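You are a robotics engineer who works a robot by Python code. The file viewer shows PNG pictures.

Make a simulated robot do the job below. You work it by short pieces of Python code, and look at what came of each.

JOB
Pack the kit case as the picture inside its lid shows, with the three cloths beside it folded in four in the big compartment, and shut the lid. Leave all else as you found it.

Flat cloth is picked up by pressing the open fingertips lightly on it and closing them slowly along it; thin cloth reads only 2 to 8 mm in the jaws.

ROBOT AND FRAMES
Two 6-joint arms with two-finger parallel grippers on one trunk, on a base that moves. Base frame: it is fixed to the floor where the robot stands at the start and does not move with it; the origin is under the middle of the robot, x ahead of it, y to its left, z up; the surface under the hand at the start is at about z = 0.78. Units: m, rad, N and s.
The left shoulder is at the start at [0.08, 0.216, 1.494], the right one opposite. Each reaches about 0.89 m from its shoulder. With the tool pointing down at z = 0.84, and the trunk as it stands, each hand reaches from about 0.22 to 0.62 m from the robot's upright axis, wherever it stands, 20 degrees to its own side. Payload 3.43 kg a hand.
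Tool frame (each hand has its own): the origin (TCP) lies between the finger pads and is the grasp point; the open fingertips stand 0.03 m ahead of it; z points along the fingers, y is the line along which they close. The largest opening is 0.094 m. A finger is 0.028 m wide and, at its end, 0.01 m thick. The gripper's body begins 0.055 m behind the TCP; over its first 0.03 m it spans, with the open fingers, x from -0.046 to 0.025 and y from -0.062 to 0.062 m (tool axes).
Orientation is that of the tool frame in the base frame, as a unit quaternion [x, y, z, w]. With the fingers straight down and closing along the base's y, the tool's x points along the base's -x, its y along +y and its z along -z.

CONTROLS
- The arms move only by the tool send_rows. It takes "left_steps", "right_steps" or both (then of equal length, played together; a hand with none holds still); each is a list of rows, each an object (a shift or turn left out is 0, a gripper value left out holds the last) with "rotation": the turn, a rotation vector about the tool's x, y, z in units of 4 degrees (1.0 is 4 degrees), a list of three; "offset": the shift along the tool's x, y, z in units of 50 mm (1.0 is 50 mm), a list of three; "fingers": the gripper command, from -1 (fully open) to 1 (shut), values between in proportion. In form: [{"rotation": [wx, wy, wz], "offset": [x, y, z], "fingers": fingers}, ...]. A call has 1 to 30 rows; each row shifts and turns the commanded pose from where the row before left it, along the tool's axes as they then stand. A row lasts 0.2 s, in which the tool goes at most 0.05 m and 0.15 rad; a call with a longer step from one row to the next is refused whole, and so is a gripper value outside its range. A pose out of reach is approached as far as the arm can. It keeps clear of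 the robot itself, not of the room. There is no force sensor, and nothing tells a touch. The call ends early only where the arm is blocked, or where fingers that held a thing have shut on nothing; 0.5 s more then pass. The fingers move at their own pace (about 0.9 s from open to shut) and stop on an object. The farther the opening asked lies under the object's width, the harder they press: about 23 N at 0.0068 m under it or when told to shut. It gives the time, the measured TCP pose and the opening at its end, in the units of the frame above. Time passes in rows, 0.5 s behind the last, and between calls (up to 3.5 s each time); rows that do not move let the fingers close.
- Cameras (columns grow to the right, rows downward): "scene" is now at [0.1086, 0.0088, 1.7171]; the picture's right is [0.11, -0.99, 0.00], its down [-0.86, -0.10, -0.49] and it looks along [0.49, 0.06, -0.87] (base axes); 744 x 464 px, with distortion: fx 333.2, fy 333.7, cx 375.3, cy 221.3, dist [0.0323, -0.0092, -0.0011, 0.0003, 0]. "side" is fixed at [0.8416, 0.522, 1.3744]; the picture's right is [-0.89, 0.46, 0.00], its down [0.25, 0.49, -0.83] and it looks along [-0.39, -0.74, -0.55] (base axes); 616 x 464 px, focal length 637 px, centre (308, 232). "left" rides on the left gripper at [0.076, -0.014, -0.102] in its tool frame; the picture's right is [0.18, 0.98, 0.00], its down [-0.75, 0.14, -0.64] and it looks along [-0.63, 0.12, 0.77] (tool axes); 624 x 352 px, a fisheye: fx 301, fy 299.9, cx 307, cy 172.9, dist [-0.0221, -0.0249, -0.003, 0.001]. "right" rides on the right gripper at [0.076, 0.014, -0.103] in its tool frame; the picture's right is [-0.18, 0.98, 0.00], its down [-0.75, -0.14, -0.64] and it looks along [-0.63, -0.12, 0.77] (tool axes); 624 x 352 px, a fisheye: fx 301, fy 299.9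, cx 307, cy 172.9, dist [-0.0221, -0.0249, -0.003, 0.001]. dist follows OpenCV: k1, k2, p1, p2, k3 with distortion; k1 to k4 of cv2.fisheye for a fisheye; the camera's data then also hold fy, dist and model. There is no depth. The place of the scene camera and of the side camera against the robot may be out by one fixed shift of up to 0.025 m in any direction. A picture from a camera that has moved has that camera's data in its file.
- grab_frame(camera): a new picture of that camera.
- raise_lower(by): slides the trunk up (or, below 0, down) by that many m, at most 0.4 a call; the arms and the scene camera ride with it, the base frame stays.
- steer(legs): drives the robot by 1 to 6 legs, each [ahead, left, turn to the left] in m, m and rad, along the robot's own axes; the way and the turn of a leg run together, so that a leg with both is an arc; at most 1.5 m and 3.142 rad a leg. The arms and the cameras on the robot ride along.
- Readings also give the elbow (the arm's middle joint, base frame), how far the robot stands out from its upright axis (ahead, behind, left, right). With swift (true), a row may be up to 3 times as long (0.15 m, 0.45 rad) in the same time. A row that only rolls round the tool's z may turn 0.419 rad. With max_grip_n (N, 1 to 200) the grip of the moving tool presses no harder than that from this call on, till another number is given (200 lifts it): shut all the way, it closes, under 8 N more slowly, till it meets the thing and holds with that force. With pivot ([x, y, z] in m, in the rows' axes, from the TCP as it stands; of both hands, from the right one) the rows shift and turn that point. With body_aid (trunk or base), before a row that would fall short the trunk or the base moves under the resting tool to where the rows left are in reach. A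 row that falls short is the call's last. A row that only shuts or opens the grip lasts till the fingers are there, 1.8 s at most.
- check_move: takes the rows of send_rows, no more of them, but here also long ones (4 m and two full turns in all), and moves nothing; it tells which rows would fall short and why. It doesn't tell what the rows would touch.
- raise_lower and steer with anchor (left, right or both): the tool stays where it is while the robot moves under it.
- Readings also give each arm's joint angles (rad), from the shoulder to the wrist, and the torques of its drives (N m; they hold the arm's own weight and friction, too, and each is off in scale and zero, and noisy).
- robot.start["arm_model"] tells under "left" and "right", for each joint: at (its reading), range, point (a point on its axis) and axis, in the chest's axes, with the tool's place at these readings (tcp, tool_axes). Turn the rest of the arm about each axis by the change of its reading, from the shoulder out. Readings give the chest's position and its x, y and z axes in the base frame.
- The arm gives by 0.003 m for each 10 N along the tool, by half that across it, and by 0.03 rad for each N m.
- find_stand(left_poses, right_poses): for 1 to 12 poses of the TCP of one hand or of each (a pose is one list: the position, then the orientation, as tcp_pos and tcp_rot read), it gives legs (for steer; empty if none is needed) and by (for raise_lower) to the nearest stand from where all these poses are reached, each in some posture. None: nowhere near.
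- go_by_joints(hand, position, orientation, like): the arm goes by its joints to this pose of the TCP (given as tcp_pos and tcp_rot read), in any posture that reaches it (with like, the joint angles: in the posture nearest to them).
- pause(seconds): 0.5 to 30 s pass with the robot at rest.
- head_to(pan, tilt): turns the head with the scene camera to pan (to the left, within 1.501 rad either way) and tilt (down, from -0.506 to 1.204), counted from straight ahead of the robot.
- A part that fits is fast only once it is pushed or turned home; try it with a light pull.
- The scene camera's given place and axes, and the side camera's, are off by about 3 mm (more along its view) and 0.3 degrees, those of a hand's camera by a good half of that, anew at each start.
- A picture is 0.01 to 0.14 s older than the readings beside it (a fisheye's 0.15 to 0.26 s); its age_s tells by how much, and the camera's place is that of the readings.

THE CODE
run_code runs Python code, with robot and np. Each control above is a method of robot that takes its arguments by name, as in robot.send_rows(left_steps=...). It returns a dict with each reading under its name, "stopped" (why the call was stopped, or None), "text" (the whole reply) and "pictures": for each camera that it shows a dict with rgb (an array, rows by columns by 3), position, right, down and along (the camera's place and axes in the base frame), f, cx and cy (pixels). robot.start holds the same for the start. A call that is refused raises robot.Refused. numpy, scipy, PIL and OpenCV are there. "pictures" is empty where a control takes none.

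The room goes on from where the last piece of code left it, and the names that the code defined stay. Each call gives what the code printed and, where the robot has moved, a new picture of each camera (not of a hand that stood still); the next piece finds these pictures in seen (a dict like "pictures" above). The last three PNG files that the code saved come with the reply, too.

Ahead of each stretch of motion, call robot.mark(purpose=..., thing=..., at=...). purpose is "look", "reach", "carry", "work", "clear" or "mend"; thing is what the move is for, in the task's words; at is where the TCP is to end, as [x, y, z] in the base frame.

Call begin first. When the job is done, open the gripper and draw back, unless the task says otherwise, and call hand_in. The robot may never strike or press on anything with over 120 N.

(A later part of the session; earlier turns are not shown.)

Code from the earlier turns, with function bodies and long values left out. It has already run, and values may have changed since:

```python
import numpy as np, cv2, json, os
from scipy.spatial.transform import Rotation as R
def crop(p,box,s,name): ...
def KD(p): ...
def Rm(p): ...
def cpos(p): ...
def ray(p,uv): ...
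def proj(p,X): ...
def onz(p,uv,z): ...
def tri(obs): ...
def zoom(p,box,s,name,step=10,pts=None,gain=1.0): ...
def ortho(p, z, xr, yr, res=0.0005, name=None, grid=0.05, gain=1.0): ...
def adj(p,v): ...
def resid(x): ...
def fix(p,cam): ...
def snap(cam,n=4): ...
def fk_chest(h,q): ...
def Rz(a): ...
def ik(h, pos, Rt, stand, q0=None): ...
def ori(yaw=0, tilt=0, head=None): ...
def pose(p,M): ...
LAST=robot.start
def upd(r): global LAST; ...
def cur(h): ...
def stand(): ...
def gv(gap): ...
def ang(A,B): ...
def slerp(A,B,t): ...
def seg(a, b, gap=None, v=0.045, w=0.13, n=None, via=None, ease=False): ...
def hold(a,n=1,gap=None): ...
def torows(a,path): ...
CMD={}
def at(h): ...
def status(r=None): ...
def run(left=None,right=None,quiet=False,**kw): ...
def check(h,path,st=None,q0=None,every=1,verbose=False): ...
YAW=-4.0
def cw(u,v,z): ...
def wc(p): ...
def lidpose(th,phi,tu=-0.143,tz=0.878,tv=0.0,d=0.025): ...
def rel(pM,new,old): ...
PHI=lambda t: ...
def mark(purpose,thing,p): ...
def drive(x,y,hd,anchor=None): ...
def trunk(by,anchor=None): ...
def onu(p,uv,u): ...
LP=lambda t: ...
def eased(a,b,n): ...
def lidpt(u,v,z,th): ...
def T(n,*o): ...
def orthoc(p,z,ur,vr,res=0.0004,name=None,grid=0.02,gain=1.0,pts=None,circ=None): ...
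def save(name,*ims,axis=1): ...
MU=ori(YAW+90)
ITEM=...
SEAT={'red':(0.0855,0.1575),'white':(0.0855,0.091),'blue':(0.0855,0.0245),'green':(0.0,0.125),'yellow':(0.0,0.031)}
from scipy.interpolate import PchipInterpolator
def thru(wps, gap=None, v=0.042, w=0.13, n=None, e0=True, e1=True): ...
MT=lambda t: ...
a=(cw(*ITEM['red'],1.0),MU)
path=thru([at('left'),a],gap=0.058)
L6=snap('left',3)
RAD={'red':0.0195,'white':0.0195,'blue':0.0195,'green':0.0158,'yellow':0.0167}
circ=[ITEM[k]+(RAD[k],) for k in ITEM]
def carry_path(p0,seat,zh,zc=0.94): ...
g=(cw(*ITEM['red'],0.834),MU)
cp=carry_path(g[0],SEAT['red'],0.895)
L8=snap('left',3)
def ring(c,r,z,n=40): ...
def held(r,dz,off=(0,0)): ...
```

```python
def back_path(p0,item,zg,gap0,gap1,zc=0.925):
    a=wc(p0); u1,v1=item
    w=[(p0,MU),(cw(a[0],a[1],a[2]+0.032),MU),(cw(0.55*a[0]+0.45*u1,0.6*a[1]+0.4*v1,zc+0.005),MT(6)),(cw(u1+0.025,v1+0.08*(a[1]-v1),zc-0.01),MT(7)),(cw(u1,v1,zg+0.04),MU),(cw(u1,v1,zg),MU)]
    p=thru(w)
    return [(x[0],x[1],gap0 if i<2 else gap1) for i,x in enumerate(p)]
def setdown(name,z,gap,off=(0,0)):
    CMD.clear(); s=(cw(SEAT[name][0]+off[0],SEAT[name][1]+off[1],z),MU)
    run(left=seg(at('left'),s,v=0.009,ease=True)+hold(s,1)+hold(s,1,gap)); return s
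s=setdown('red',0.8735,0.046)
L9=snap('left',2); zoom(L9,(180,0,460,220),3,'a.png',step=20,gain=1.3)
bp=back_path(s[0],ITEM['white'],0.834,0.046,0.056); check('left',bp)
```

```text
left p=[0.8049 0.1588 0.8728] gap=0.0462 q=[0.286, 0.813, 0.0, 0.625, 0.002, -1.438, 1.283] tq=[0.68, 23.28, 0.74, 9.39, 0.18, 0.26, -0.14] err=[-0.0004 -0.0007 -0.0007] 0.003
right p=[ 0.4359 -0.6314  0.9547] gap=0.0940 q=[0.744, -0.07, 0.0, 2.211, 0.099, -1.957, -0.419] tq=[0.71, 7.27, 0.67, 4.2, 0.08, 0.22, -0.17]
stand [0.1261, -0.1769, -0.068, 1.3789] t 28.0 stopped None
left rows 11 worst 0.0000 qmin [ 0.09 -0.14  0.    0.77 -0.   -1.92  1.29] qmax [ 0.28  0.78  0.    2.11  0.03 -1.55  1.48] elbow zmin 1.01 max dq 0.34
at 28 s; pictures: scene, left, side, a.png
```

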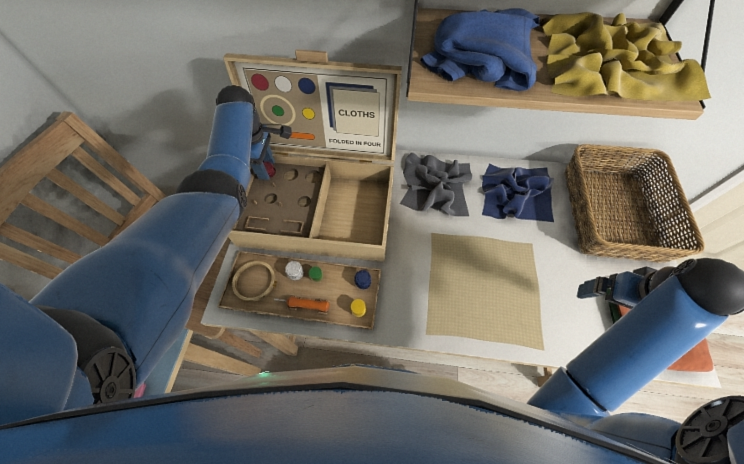

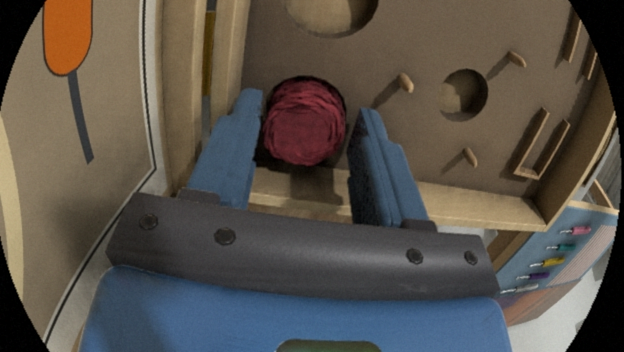

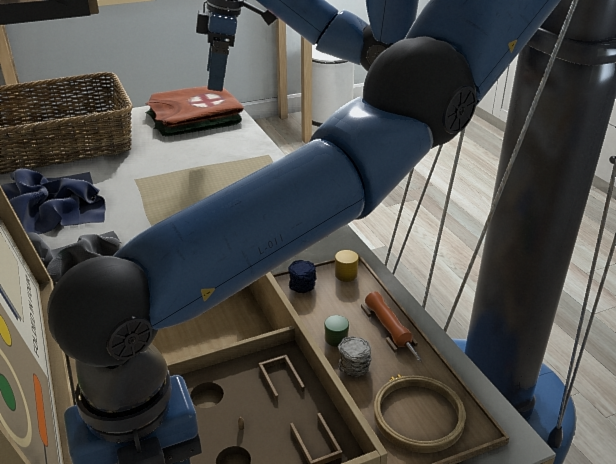

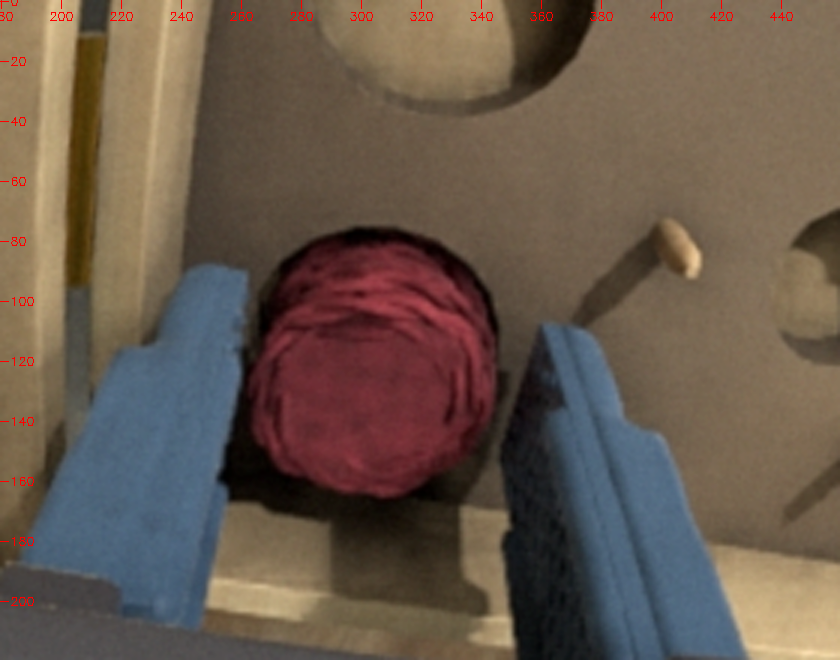

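```python
def fetch(name,label,zg,gap0,gap1,zh,zp,rad,dz):
    CMD.clear(); g=(cw(*ITEM[name],zg),MU)
    mark('reach',label,g[0])
    run(left=back_path(at('left')[0],ITEM[name],zg,gap0,gap1)+hold(g,1)+hold(g,1,0.0),quiet=True)
    print('grip',wc(cur('left')[0]),LAST['left_finger_gap'])
    assert abs(LAST['left_finger_gap']-2*rad)<0.006
    mark('carry',label,cw(*SEAT[name],zp))
    run(left=carry_path(g[0],SEAT[name],zh))
    L=snap('left',3); print(wc(cur('left')[0]))
    zoom(L,(180,0,460,220),4,'a.png',step=20,gain=1.3,pts=proj(L,ring(SEAT[name],rad+0.002,0.833)+held(rad,dz)))
    return L
L10=fetch('white','white yarn',0.834,0.046,0.056,0.893,0.872,0.0202,-0.012)
```

```text
grip [-0.1863  0.0184  0.8348] 0.0403
left p=[0.8015 0.094  0.8935] gap=0.0403 q=[0.18, 0.719, 0.0, 0.869, 0.002, -1.587, 1.393] tq=[0.5, 22.06, 0.45, 10.64, 0.19, 0.15, -0.08] err=[0.0009 0.0009 0.0005] 0.003
right p=[ 0.4359 -0.6314  0.9547] gap=0.0940 q=[0.744, -0.07, 0.0, 2.211, 0.099, -1.957, -0.419] tq=[0.61, 7.54, 0.72, 4.07, 0.06, 0.23, -0.16]
stand [0.1261, -0.1769, -0.068, 1.379] t 34.8 stopped None
[0.0863 0.0919 0.8935]
at 35 s; pictures: scene, left, side, a.png
```

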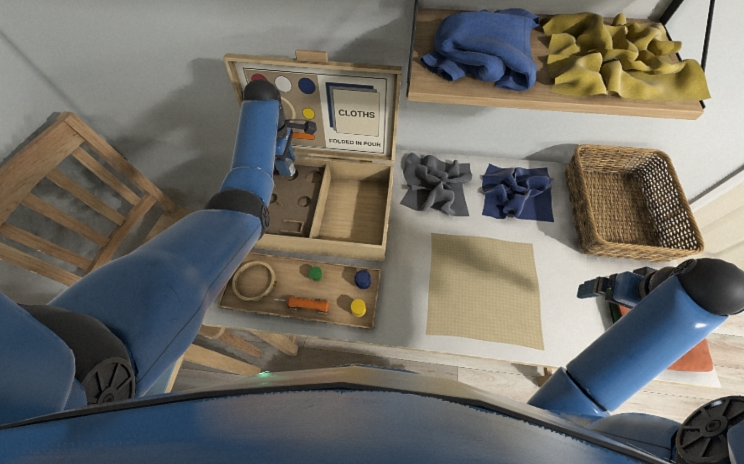

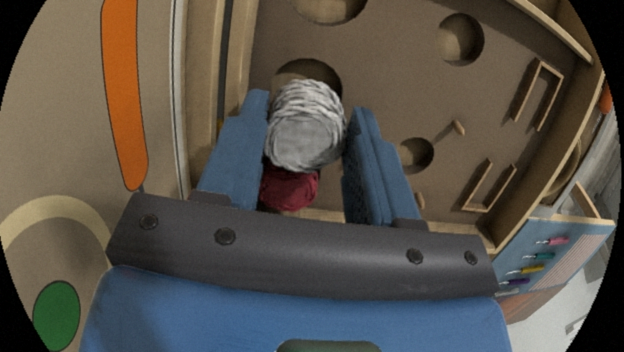

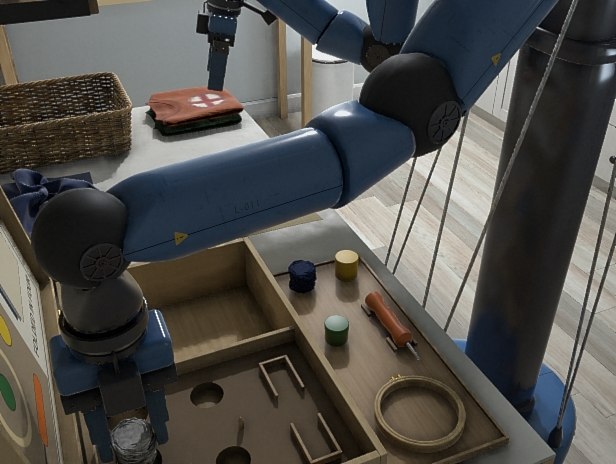

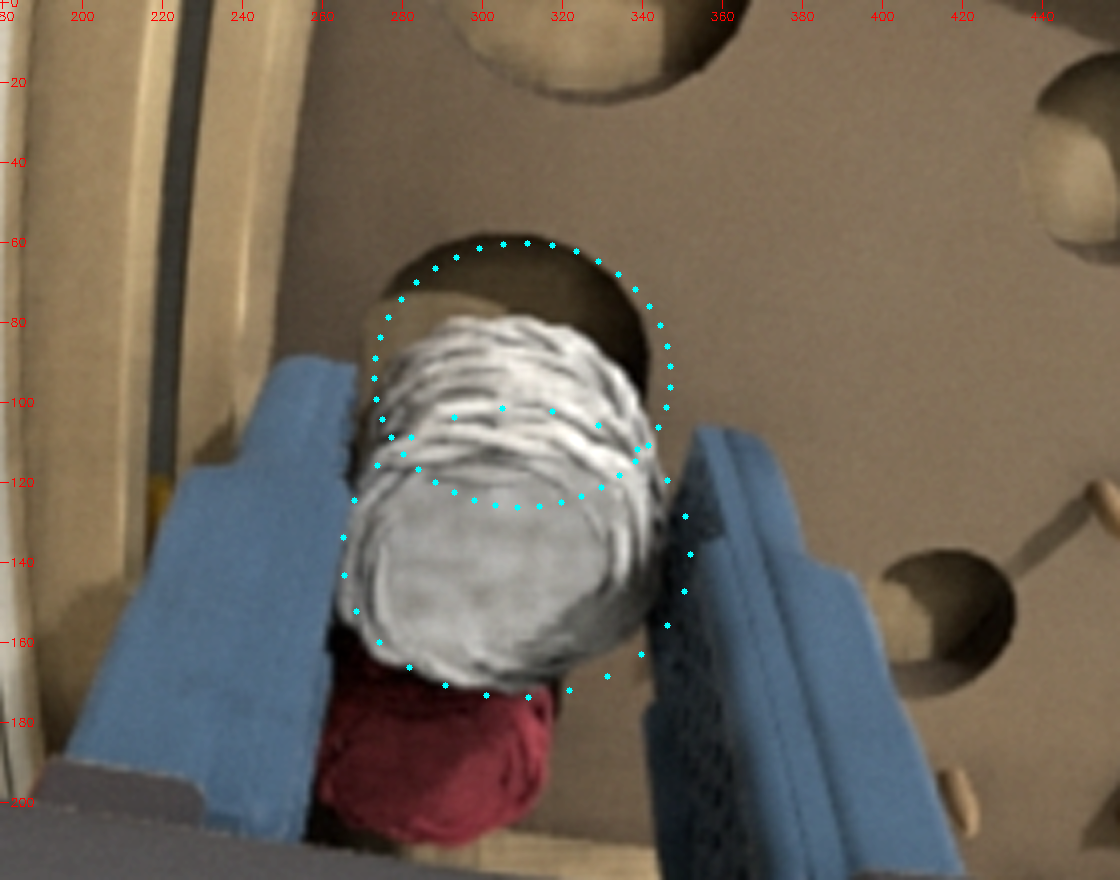

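```python
s=setdown('white',0.8725,0.046,off=(0.0005,-0.002))
zoom(snap('left',2),(180,0,460,220),3,'b.png',step=20,gain=1.3)
ITEM['blue']=(-0.191,-0.154)
L11=fetch('blue','blue yarn',0.834,0.046,0.056,0.893,0.872,0.0202,-0.012)
```

```text
left p=[0.8    0.0905 0.8718] gap=0.0462 q=[0.173, 0.726, 0.0, 0.787, 0.002, -1.513, 1.398] tq=[0.75, 21.69, 0.65, 10.08, 0.19, 0.22, -0.03] err=[-0.001  -0.0006 -0.0007] 0.003
right p=[ 0.4359 -0.6315  0.9547] gap=0.0940 q=[0.744, -0.07, 0.0, 2.211, 0.099, -1.957, -0.419] tq=[0.63, 7.18, 0.72, 4.25, 0.09, 0.23, -0.15]
stand [0.1261, -0.1769, -0.068, 1.3789] t 36.5 stopped None
grip [-0.192  -0.1529  0.8336] 0.0403
left p=[0.7959 0.0273 0.8928] gap=0.0403 q=[0.063, 0.679, 0.0, 0.939, -0.005, -1.616, 1.499] tq=[0.49, 21.16, 0.87, 10.29, 0.23, 0.09, -0.07] err=[-0.0001  0.0005 -0.0002] 0.011
right p=[ 0.4359 -0.6315  0.9546] gap=0.0940 q=[0.744, -0.07, 0.0, 2.211, 0.099, -1.957, -0.419] tq=[0.66, 7.48, 0.75, 4.23, 0.07, 0.2, -0.18]
stand [0.1261, -0.1769, -0.068, 1.3789] t 44.2 stopped None
[0.0854 0.025  0.8928]
at 44 s; pictures: scene, left, side, b.png, a.png
```

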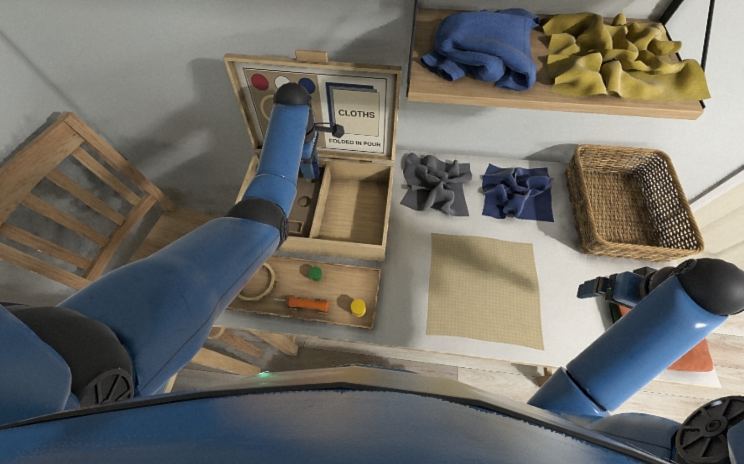

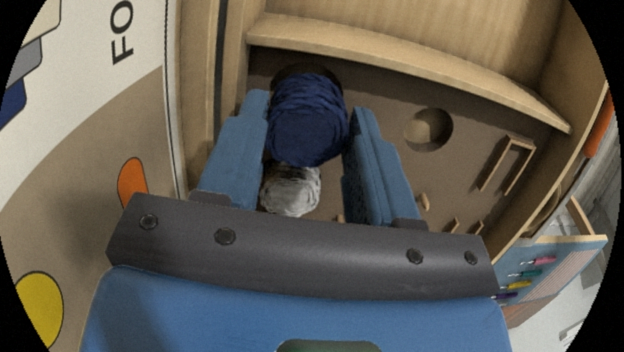

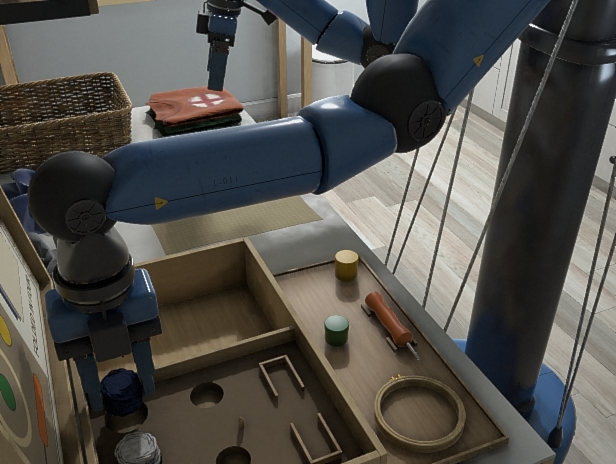

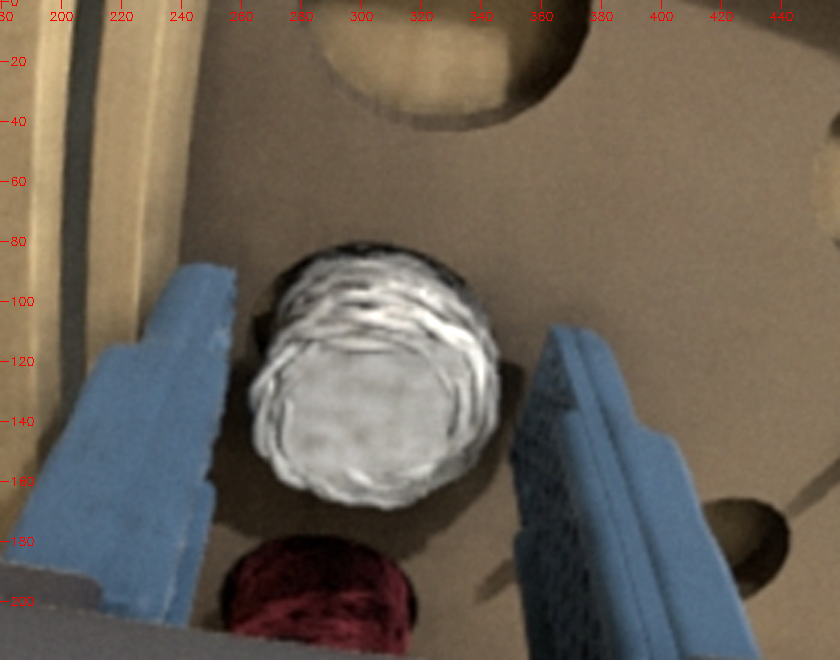

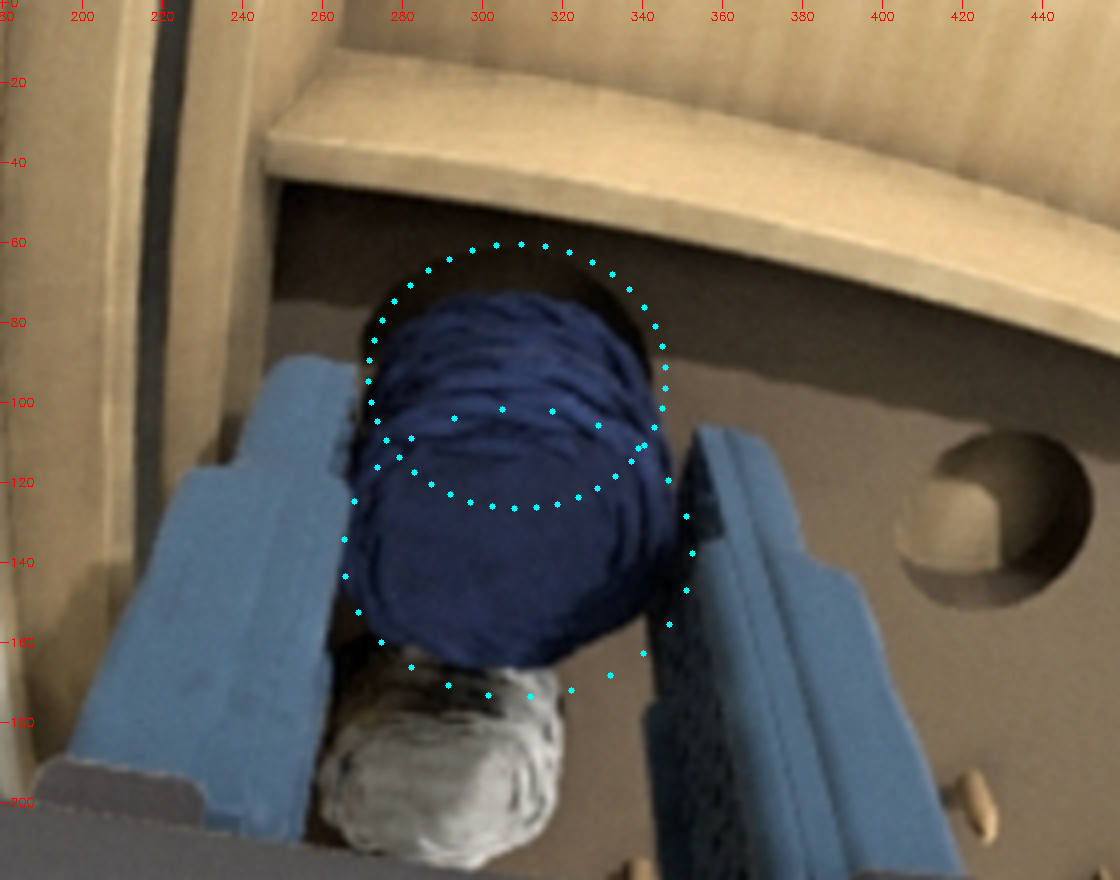

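```python
s=setdown('blue',0.8725,0.046,off=(0.001,0.002))
zoom(snap('left',2),(180,0,460,220),3,'b.png',step=20,gain=1.3)
HOOP=np.array([-0.2205,0.116]); ITEM['hoop']=(HOOP[0]-0.0475,HOOP[1]); SEAT['hoop']=(0.0005-0.0475,0.125)
CMD.clear()
a=wc(at('left')[0]); u1,v1=ITEM['hoop']
bp=thru([at('left'),(cw(a[0],a[1],0.905),MU),(cw(-0.07,0.065,0.925),MT(6)),(cw(u1+0.05,v1-0.008,0.905),MT(7)),(cw(u1,v1,0.845),MU)])
bp=[(x[0],x[1],0.046 if i<2 else 0.017) for i,x in enumerate(bp)]
check('left',bp)
mark('reach','hoop',cw(u1,v1,0.82))
run(left=bp)
L12=snap('left',3)
orthoc(L12,0.800,(-0.31,-0.15),(0.03,0.2),0.0002,'a.png',circ=[(*HOOP,0.0505),(*HOOP,0.0445)],gain=1.2);
```

```text
left p=[0.7973 0.0282 0.8719] gap=0.0462 q=[0.066, 0.7, 0.0, 0.836, 0.002, -1.539, 1.504] tq=[0.62, 21.25, 0.98, 10.24, 0.29, 0.22, -0.11] err=[ 0.0002 -0.0005 -0.0006] 0.005
right p=[ 0.4359 -0.6315  0.9546] gap=0.0940 q=[0.744, -0.07, 0.0, 2.211, 0.099, -1.957, -0.419] tq=[0.66, 7.17, 0.74, 4.14, 0.08, 0.24, -0.17]
stand [0.1261, -0.1769, -0.068, 1.3789] t 45.8 stopped None
left rows 12 worst 0.0000 qmin [ 0.06 -0.28  0.    0.94 -0.   -1.92  1.05] qmax [ 0.51  0.69  0.    2.16  0.05 -1.63  1.51] elbow zmin 1.01 max dq 0.27
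left p=[0.449  0.1418 0.846 ] gap=0.0185 q=[0.525, -0.276, 0.0, 2.059, 0.003, -1.784, 1.049] tq=[0.11, 5.36, 0.78, 9.73, 0.1, 0.1, -0.06] err=[-0.0007 -0.0009  0.001 ] 0.004
right p=[ 0.4355 -0.6315  0.9548] gap=0.0940 q=[0.744, -0.07, 0.0, 2.211, 0.099, -1.957, -0.419] tq=[0.63, 7.1, 0.82, 4.17, 0.08, 0.24, -0.17]
stand [0.1261, -0.1769, -0.068, 1.379] t 48.7 stopped None
at 49 s; pictures: scene, left, side, b.png, a.png
```

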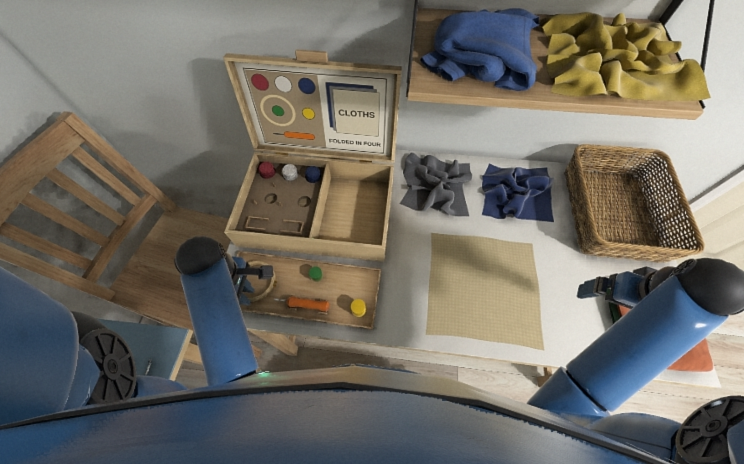

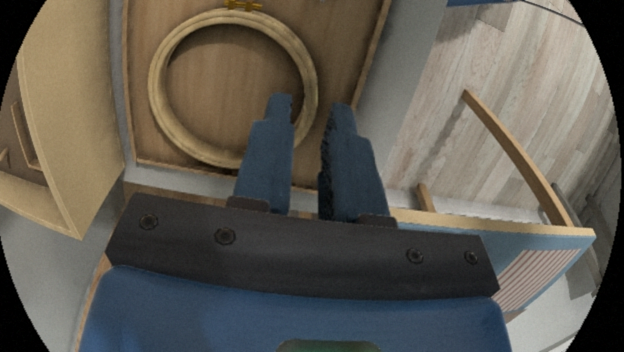

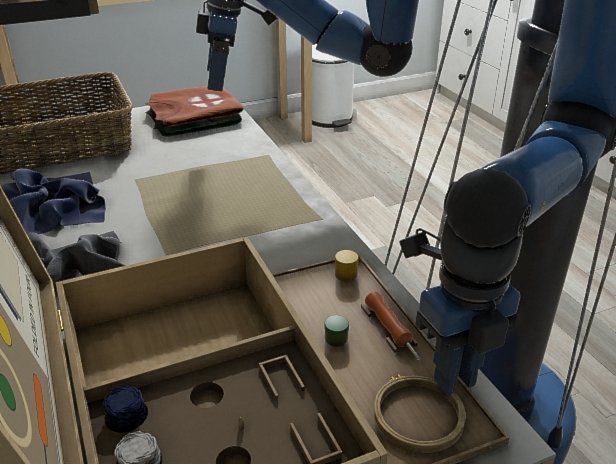

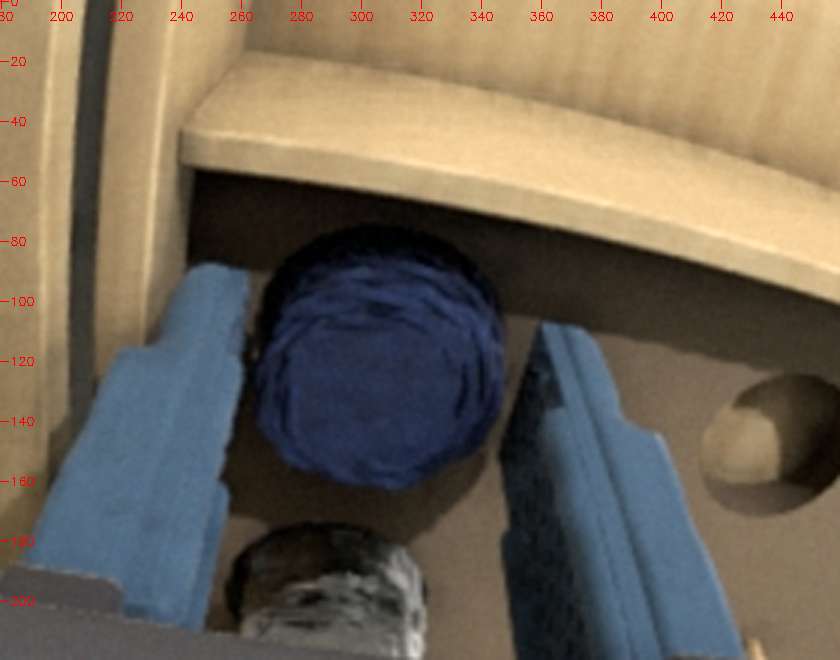

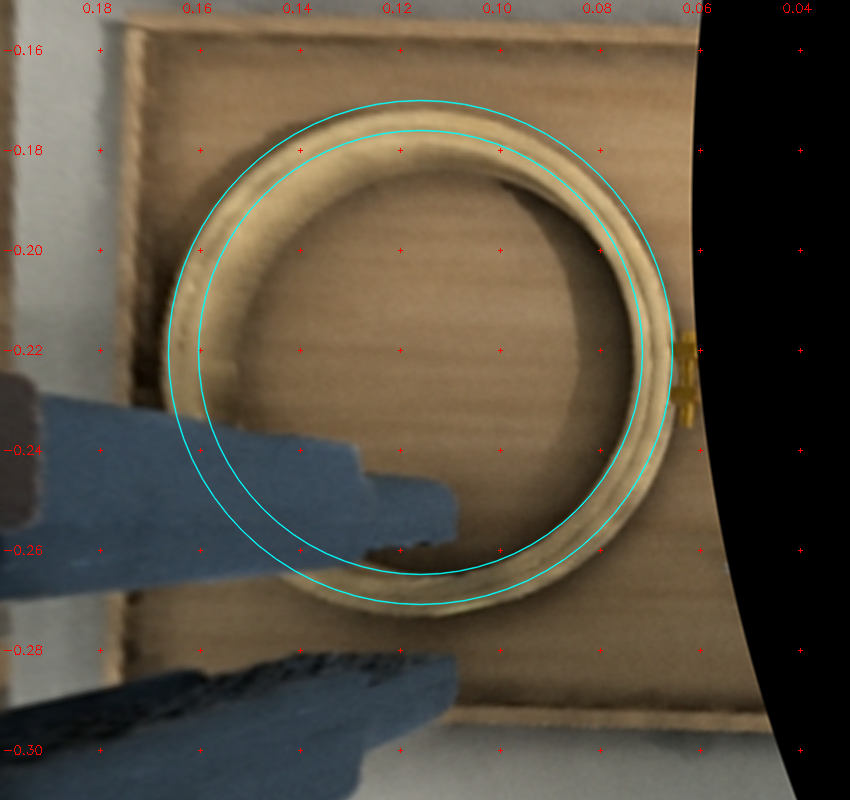

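```python
CMD.clear(); ITEM['hoop']=(-0.268,0.1163); SEAT['hoop']=(0.0005-0.0457,0.125)
g=(cw(*ITEM['hoop'],0.8195),MU)
run(left=seg(at('left'),g,v=0.012,ease=True)+hold(g,1,0.0),max_grip_n=15)
assert 0.004<LAST['left_finger_gap']<0.014
u0,v0=ITEM['hoop']; u1,v1=SEAT['hoop']
cp=thru([g,(cw(u0,v0,0.87),MU),(cw(u0+0.035,v0,0.912),MT(7)),(cw(u1-0.07,v1,0.922),MT(4)),(cw(u1-0.01,v1,0.912),MU),(cw(u1,v1,0.893),MU)])
check('left',cp)
mark('carry','hoop',cw(u1,v1,0.868))
run(left=cp)
L13=snap('left',3); c=wc(cur('left')[0]); print(c)
zt=c[2]-0.8195+0.800
save('a.png',orthoc(L13,zt,(-0.08,0.08),(0.05,0.2),0.0002,circ=[(c[0]+0.0457,c[1],0.0508),(c[0]+0.0457,c[1],0.043)],gain=1.2),orthoc(L13,0.833,(-0.08,0.08),(0.05,0.2),0.0002,circ=[(0,0.125,0.0172),(0,0.125,0.04)],gain=1.2))
```

```text
left p=[0.4496 0.1428 0.8192] gap=0.0078 q=[0.529, -0.278, 0.0, 1.977, 0.002, -1.7, 1.037] tq=[0.55, 5.5, 0.53, 10.09, 0.16, 0.26, -0.05] err=[-0.0002 -0.0002 -0.0003] 0.006
right p=[ 0.4358 -0.6315  0.9547] gap=0.0940 q=[0.744, -0.07, 0.0, 2.211, 0.099, -1.957, -0.419] tq=[0.6, 7.21, 0.87, 4.2, 0.07, 0.21, -0.17]
stand [0.1261, -0.1769, -0.068, 1.3789] t 50.8 stopped None
left rows 9 worst 0.0000 qmin [ 0.29 -0.28  0.    1.53 -0.   -1.95  1.05] qmax [ 0.52  0.32  0.    2.22  0.06 -1.78  1.28] elbow zmin 1.01 max dq 0.17
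left p=[0.6727 0.1362 0.893 ] gap=0.0078 q=[0.3, 0.321, 0.0, 1.525, 0.002, -1.848, 1.267] tq=[1.05, 15.67, 0.95, 10.8, 0.27, 0.31, -0.13] err=[0.0001 0.0001 0.    ] 0.004
right p=[ 0.4355 -0.6314  0.9548] gap=0.0940 q=[0.744, -0.07, 0.0, 2.211, 0.099, -1.957, -0.419] tq=[0.52, 7.21, 0.64, 4.26, 0.07, 0.23, -0.16]
stand [0.1261, -0.1769, -0.068, 1.379] t 53.1 stopped None
[-0.0451  0.1251  0.893 ]
at 53 s; pictures: scene, left, side, a.png
```

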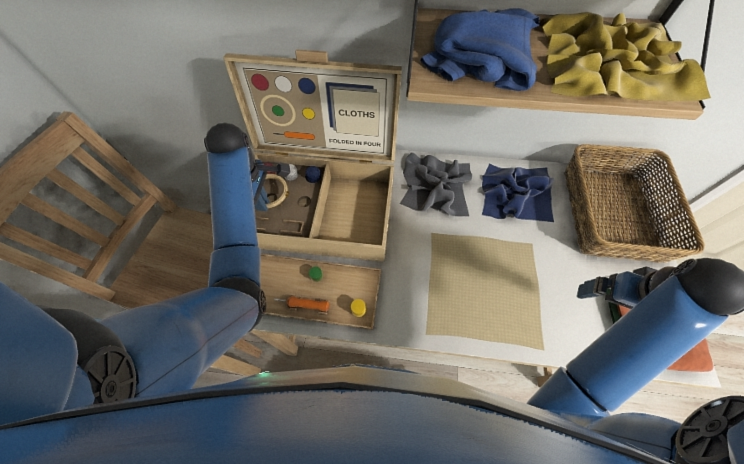

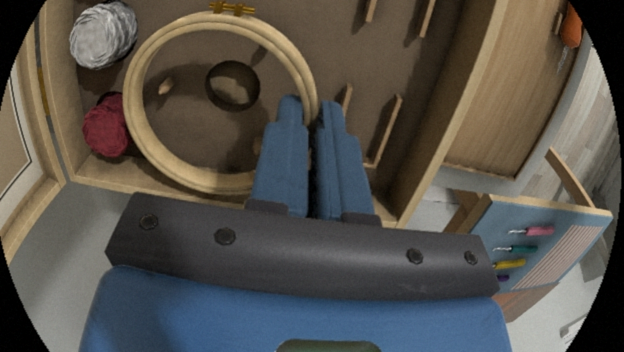

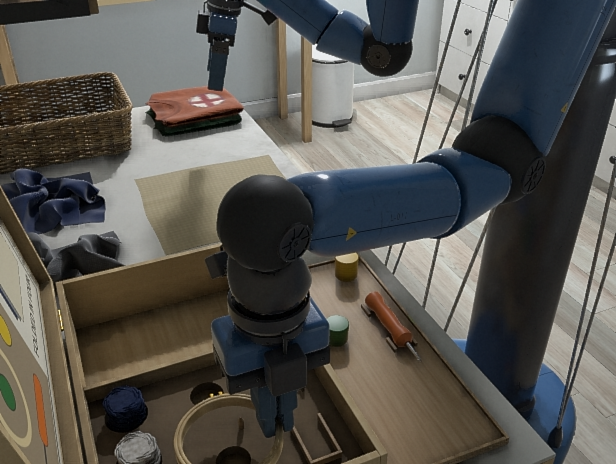

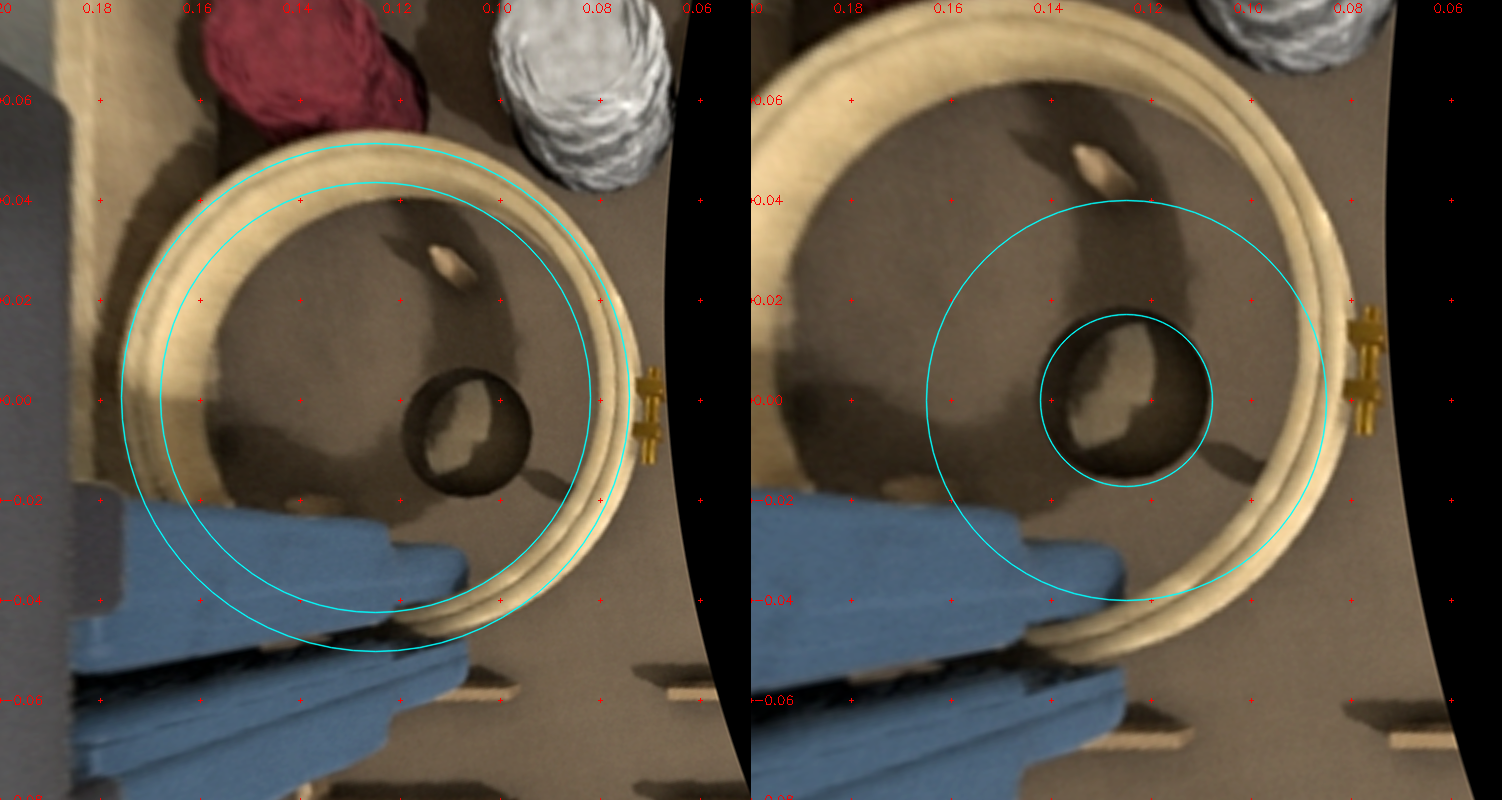

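```python
s=setdown('hoop',0.8685,0.014,off=(-0.002,0.001))
L14=snap('left',3); D=snap('side',3)
save('a.png',orthoc(L14,0.847,(-0.08,0.08),(0.05,0.2),0.0002,circ=[(0.001,0.1255,0.0508)],gain=1.2),orthoc(D,0.847,(-0.08,0.08),(0.05,0.2),0.0002,circ=[(0,0.125,0.0508)],gain=1.8))
```

```text
left p=[0.6706 0.1369 0.8685] gap=0.0141 q=[0.302, 0.305, 0.0, 1.471, 0.002, -1.778, 1.272] tq=[1.2, 16.03, 0.8, 10.53, 0.27, 0.25, -0.07] err=[-0.0001 -0.0004  0.    ] 0.006
right p=[ 0.4359 -0.6315  0.9547] gap=0.0940 q=[0.744, -0.07, 0.0, 2.211, 0.099, -1.957, -0.419] tq=[0.63, 7.12, 0.72, 4.15, 0.09, 0.23, -0.16]
stand [0.1261, -0.1769, -0.068, 1.3789] t 54.7 stopped None
at 55 s; pictures: scene, left, side, a.png
```

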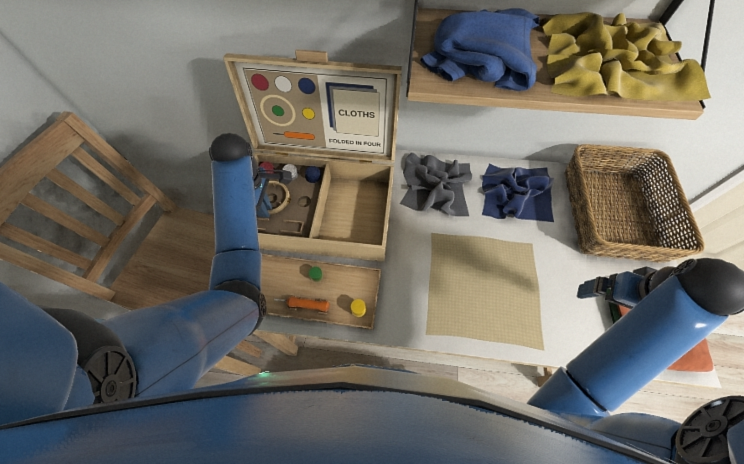

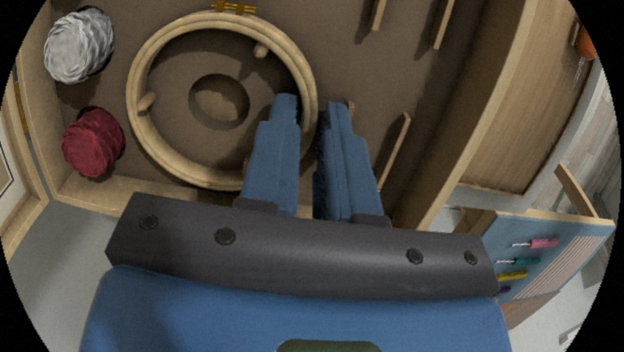

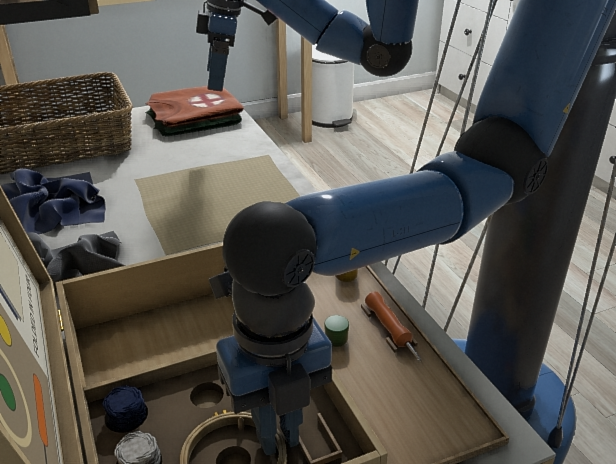

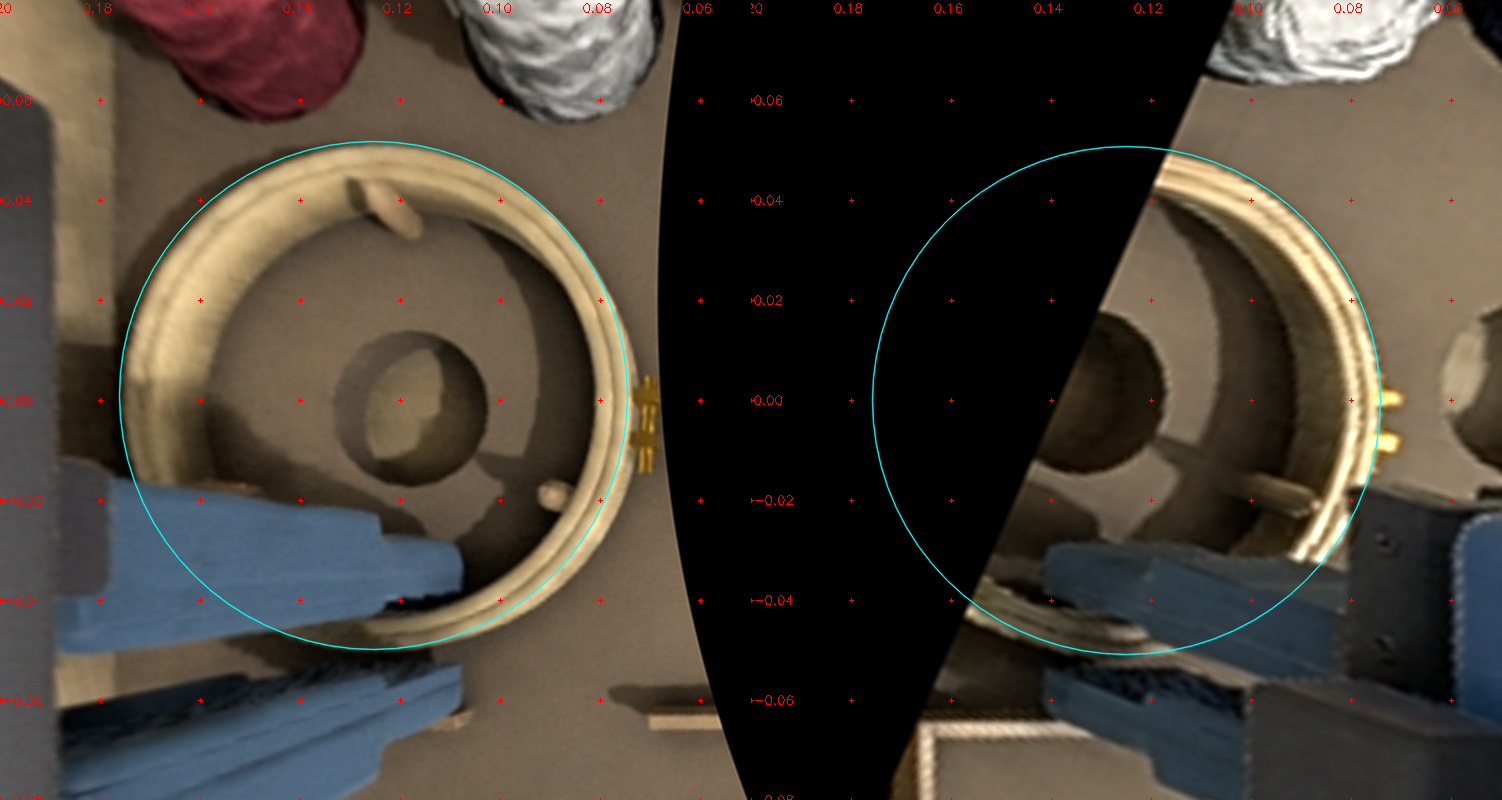

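```python
def back_path(p0,item,zg,gap0,gap1,zc=0.918):
    a=wc(p0); u1,v1=item
    w=[(p0,MU),(cw(a[0],a[1],a[2]+0.032),MU),(cw(0.55*a[0]+0.45*u1,0.6*a[1]+0.4*v1,zc+0.005),MT(7)),(cw(u1+0.02,v1+0.12*(a[1]-v1),zc-0.015),MT(7)),(cw(u1,v1,zg+0.04),MU),(cw(u1,v1,zg),MU)]
    p=thru(w)
    return [(x[0],x[1],gap0 if i<1 else gap1) for i,x in enumerate(p)]
SEAT['green']=(0.0005,0.1255)
check('left',back_path(at('left')[0],ITEM['green'],0.831,0.014,0.05)+carry_path(cw(*ITEM['green'],0.831),SEAT['green'],0.892))
L15=fetch('green','green spool',0.831,0.014,0.05,0.89,0.868,0.0158,-0.016)
```

```text
left rows 20 worst 0.0000 qmin [-0.09 -0.16  0.    1.33 -0.01 -1.97  1.27] qmax [ 0.3   0.45  0.    2.18  0.03 -1.75  1.66] elbow zmin 1.01 max dq 0.20
grip [-0.1887 -0.0349  0.8299] 0.0303
left p=[0.7192 0.1339 0.8901] gap=0.0303 q=[0.272, 0.45, 0.0, 1.321, -0.007, -1.77, 1.293] tq=[0.04, 17.79, 0.96, 10.7, 0.2, 0.17, -0.02] err=[0.0009 0.0004 0.0001] 0.008
right p=[ 0.4359 -0.6315  0.9546] gap=0.0940 q=[0.744, -0.07, 0.0, 2.211, 0.099, -1.957, -0.419] tq=[0.64, 7.38, 0.79, 4.25, 0.06, 0.23, -0.17]
stand [0.1261, -0.1769, -0.068, 1.379] t 61.0 stopped None
[0.0014 0.126  0.8901]
at 61 s; pictures: scene, left, side, a.png
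```

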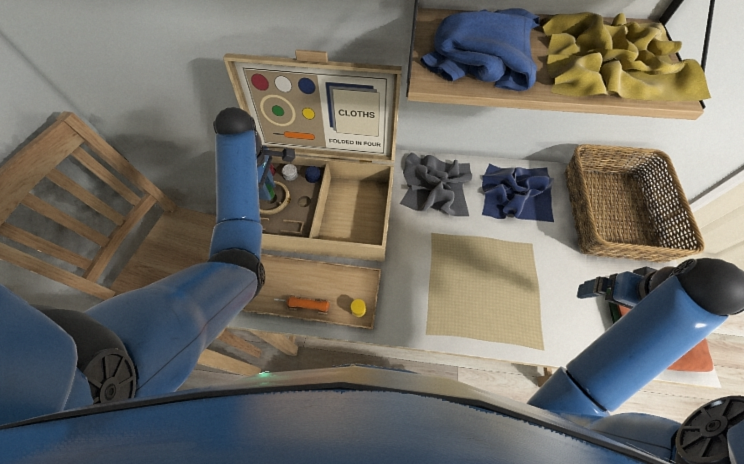

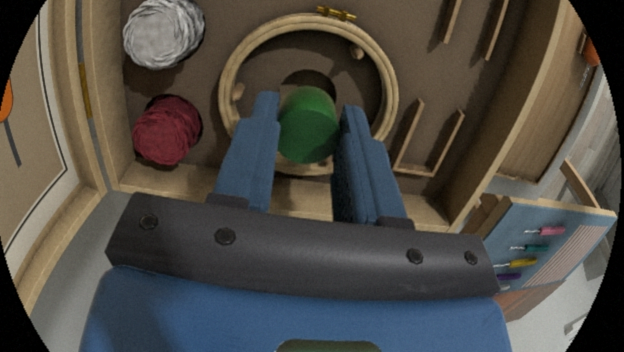

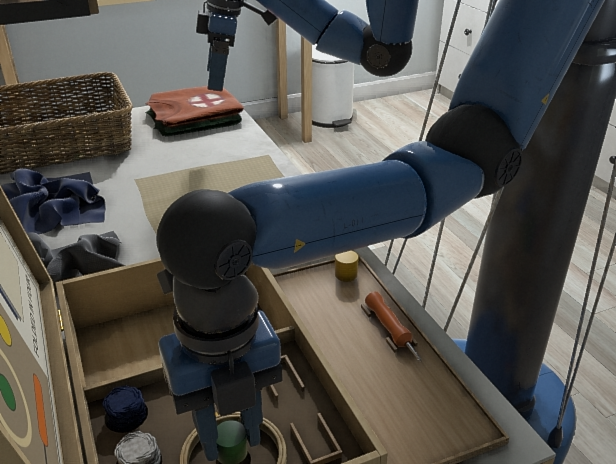

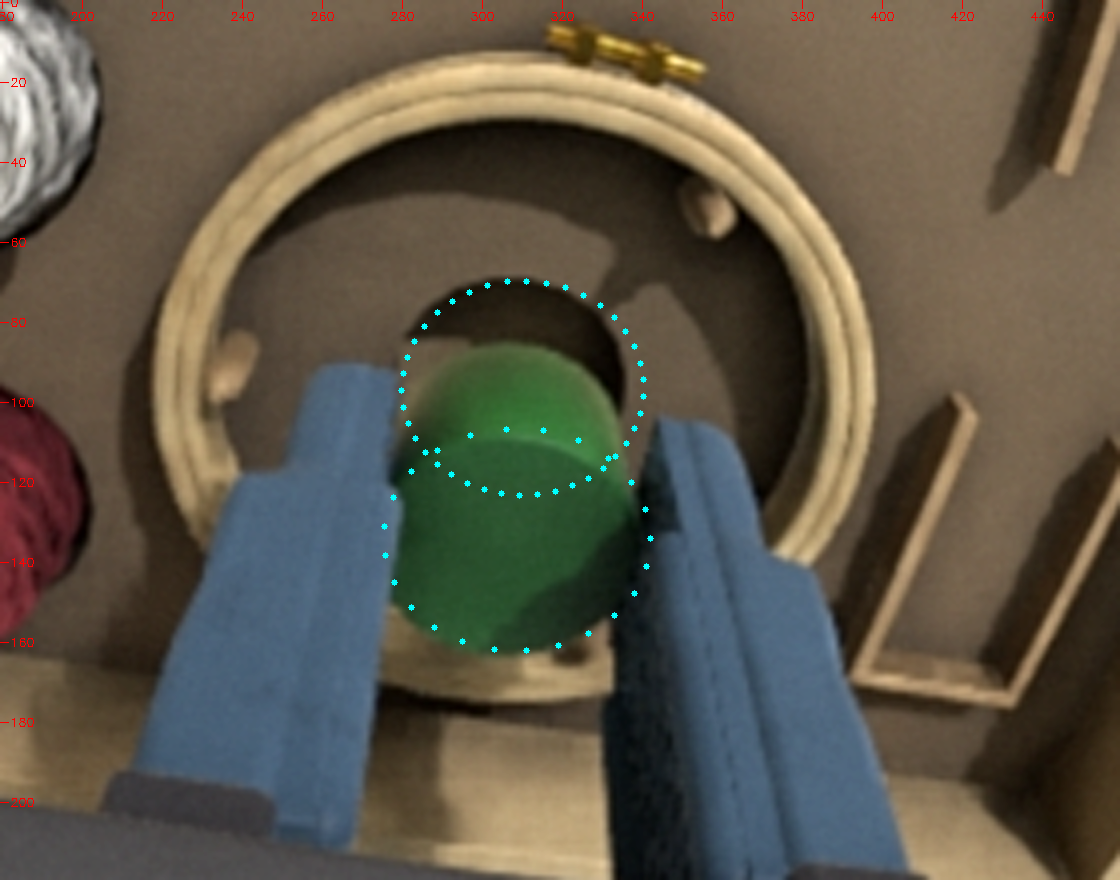

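```python
s=setdown('green',0.8665,0.038,off=(0.0007,-0.0015))
zoom(snap('left',2),(180,0,460,220),3,'b.png',step=20,gain=1.3)
SEAT['yellow']=(0.001,0.031)
def carry_path(p0,seat,zh,zc=0.935):
    a=wc(p0); u1,v1=seat
    w=[(p0,MU),(cw(a[0],a[1],a[2]+0.04),MU),(cw(a[0]+0.05,a[1]+0.2*(v1-a[1]),zc-0.015),MT(10)),
       (cw(0.45*a[0]+0.55*u1,0.4*a[1]+0.6*v1,zc+0.005),MT(8)),(cw(u1-0.012,v1-0.04*(v1-a[1]),zc-0.01),MT(0)),(cw(u1,v1,zh),MU)]
    return thru(w)
check('left',back_path(at('left')[0],ITEM['yellow'],0.834,0.038,0.052)+carry_path(cw(*ITEM['yellow'],0.834),SEAT['yellow'],0.893))
L16=fetch('yellow','yellow spool',0.834,0.038,0.052,0.893,0.871,0.0167,-0.012)
```

```text
left p=[0.7182 0.1316 0.8657] gap=0.0381 q=[0.271, 0.445, 0.0, 1.253, 0.002, -1.7, 1.297] tq=[0.62, 17.79, 0.53, 10.57, 0.25, 0.21, -0.13] err=[-0.0006 -0.0003 -0.0008] 0.007
right p=[ 0.4358 -0.6315  0.9547] gap=0.0940 q=[0.744, -0.07, 0.0, 2.211, 0.099, -1.957, -0.419] tq=[0.62, 7.03, 0.78, 4.25, 0.09, 0.25, -0.17]
stand [0.1261, -0.1769, -0.068, 1.379] t 62.5 stopped None
left rows 24 worst 0.0000 qmin [-0.56 -0.27  0.    1.33 -0.07 -1.96  1.3 ] qmax [ 0.26  0.45  0.    2.23  0.02 -1.75  2.13] elbow zmin 1.01 max dq 0.19
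grip [-0.2603 -0.1531  0.8321] 0.0333
left p=[0.7127 0.0391 0.8929] gap=0.0333 q=[0.087, 0.396, 0.0, 1.412, 0.0, -1.805, 1.485] tq=[-0.05, 16.98, 0.63, 10.76, 0.19, 0.18, -0.05] err=[ 0.0005 -0.0001 -0.0001] 0.007
right p=[ 0.4359 -0.6315  0.9546] gap=0.0940 q=[0.744, -0.07, 0.0, 2.211, 0.099, -1.957, -0.419] tq=[0.66, 7.31, 0.75, 4.28, 0.08, 0.23, -0.13]
stand [0.1261, -0.1769, -0.068, 1.3789] t 69.5 stopped None
[0.0015 0.031  0.8929]
at 70 s; pictures: scene, left, side, b.png, a.png
```

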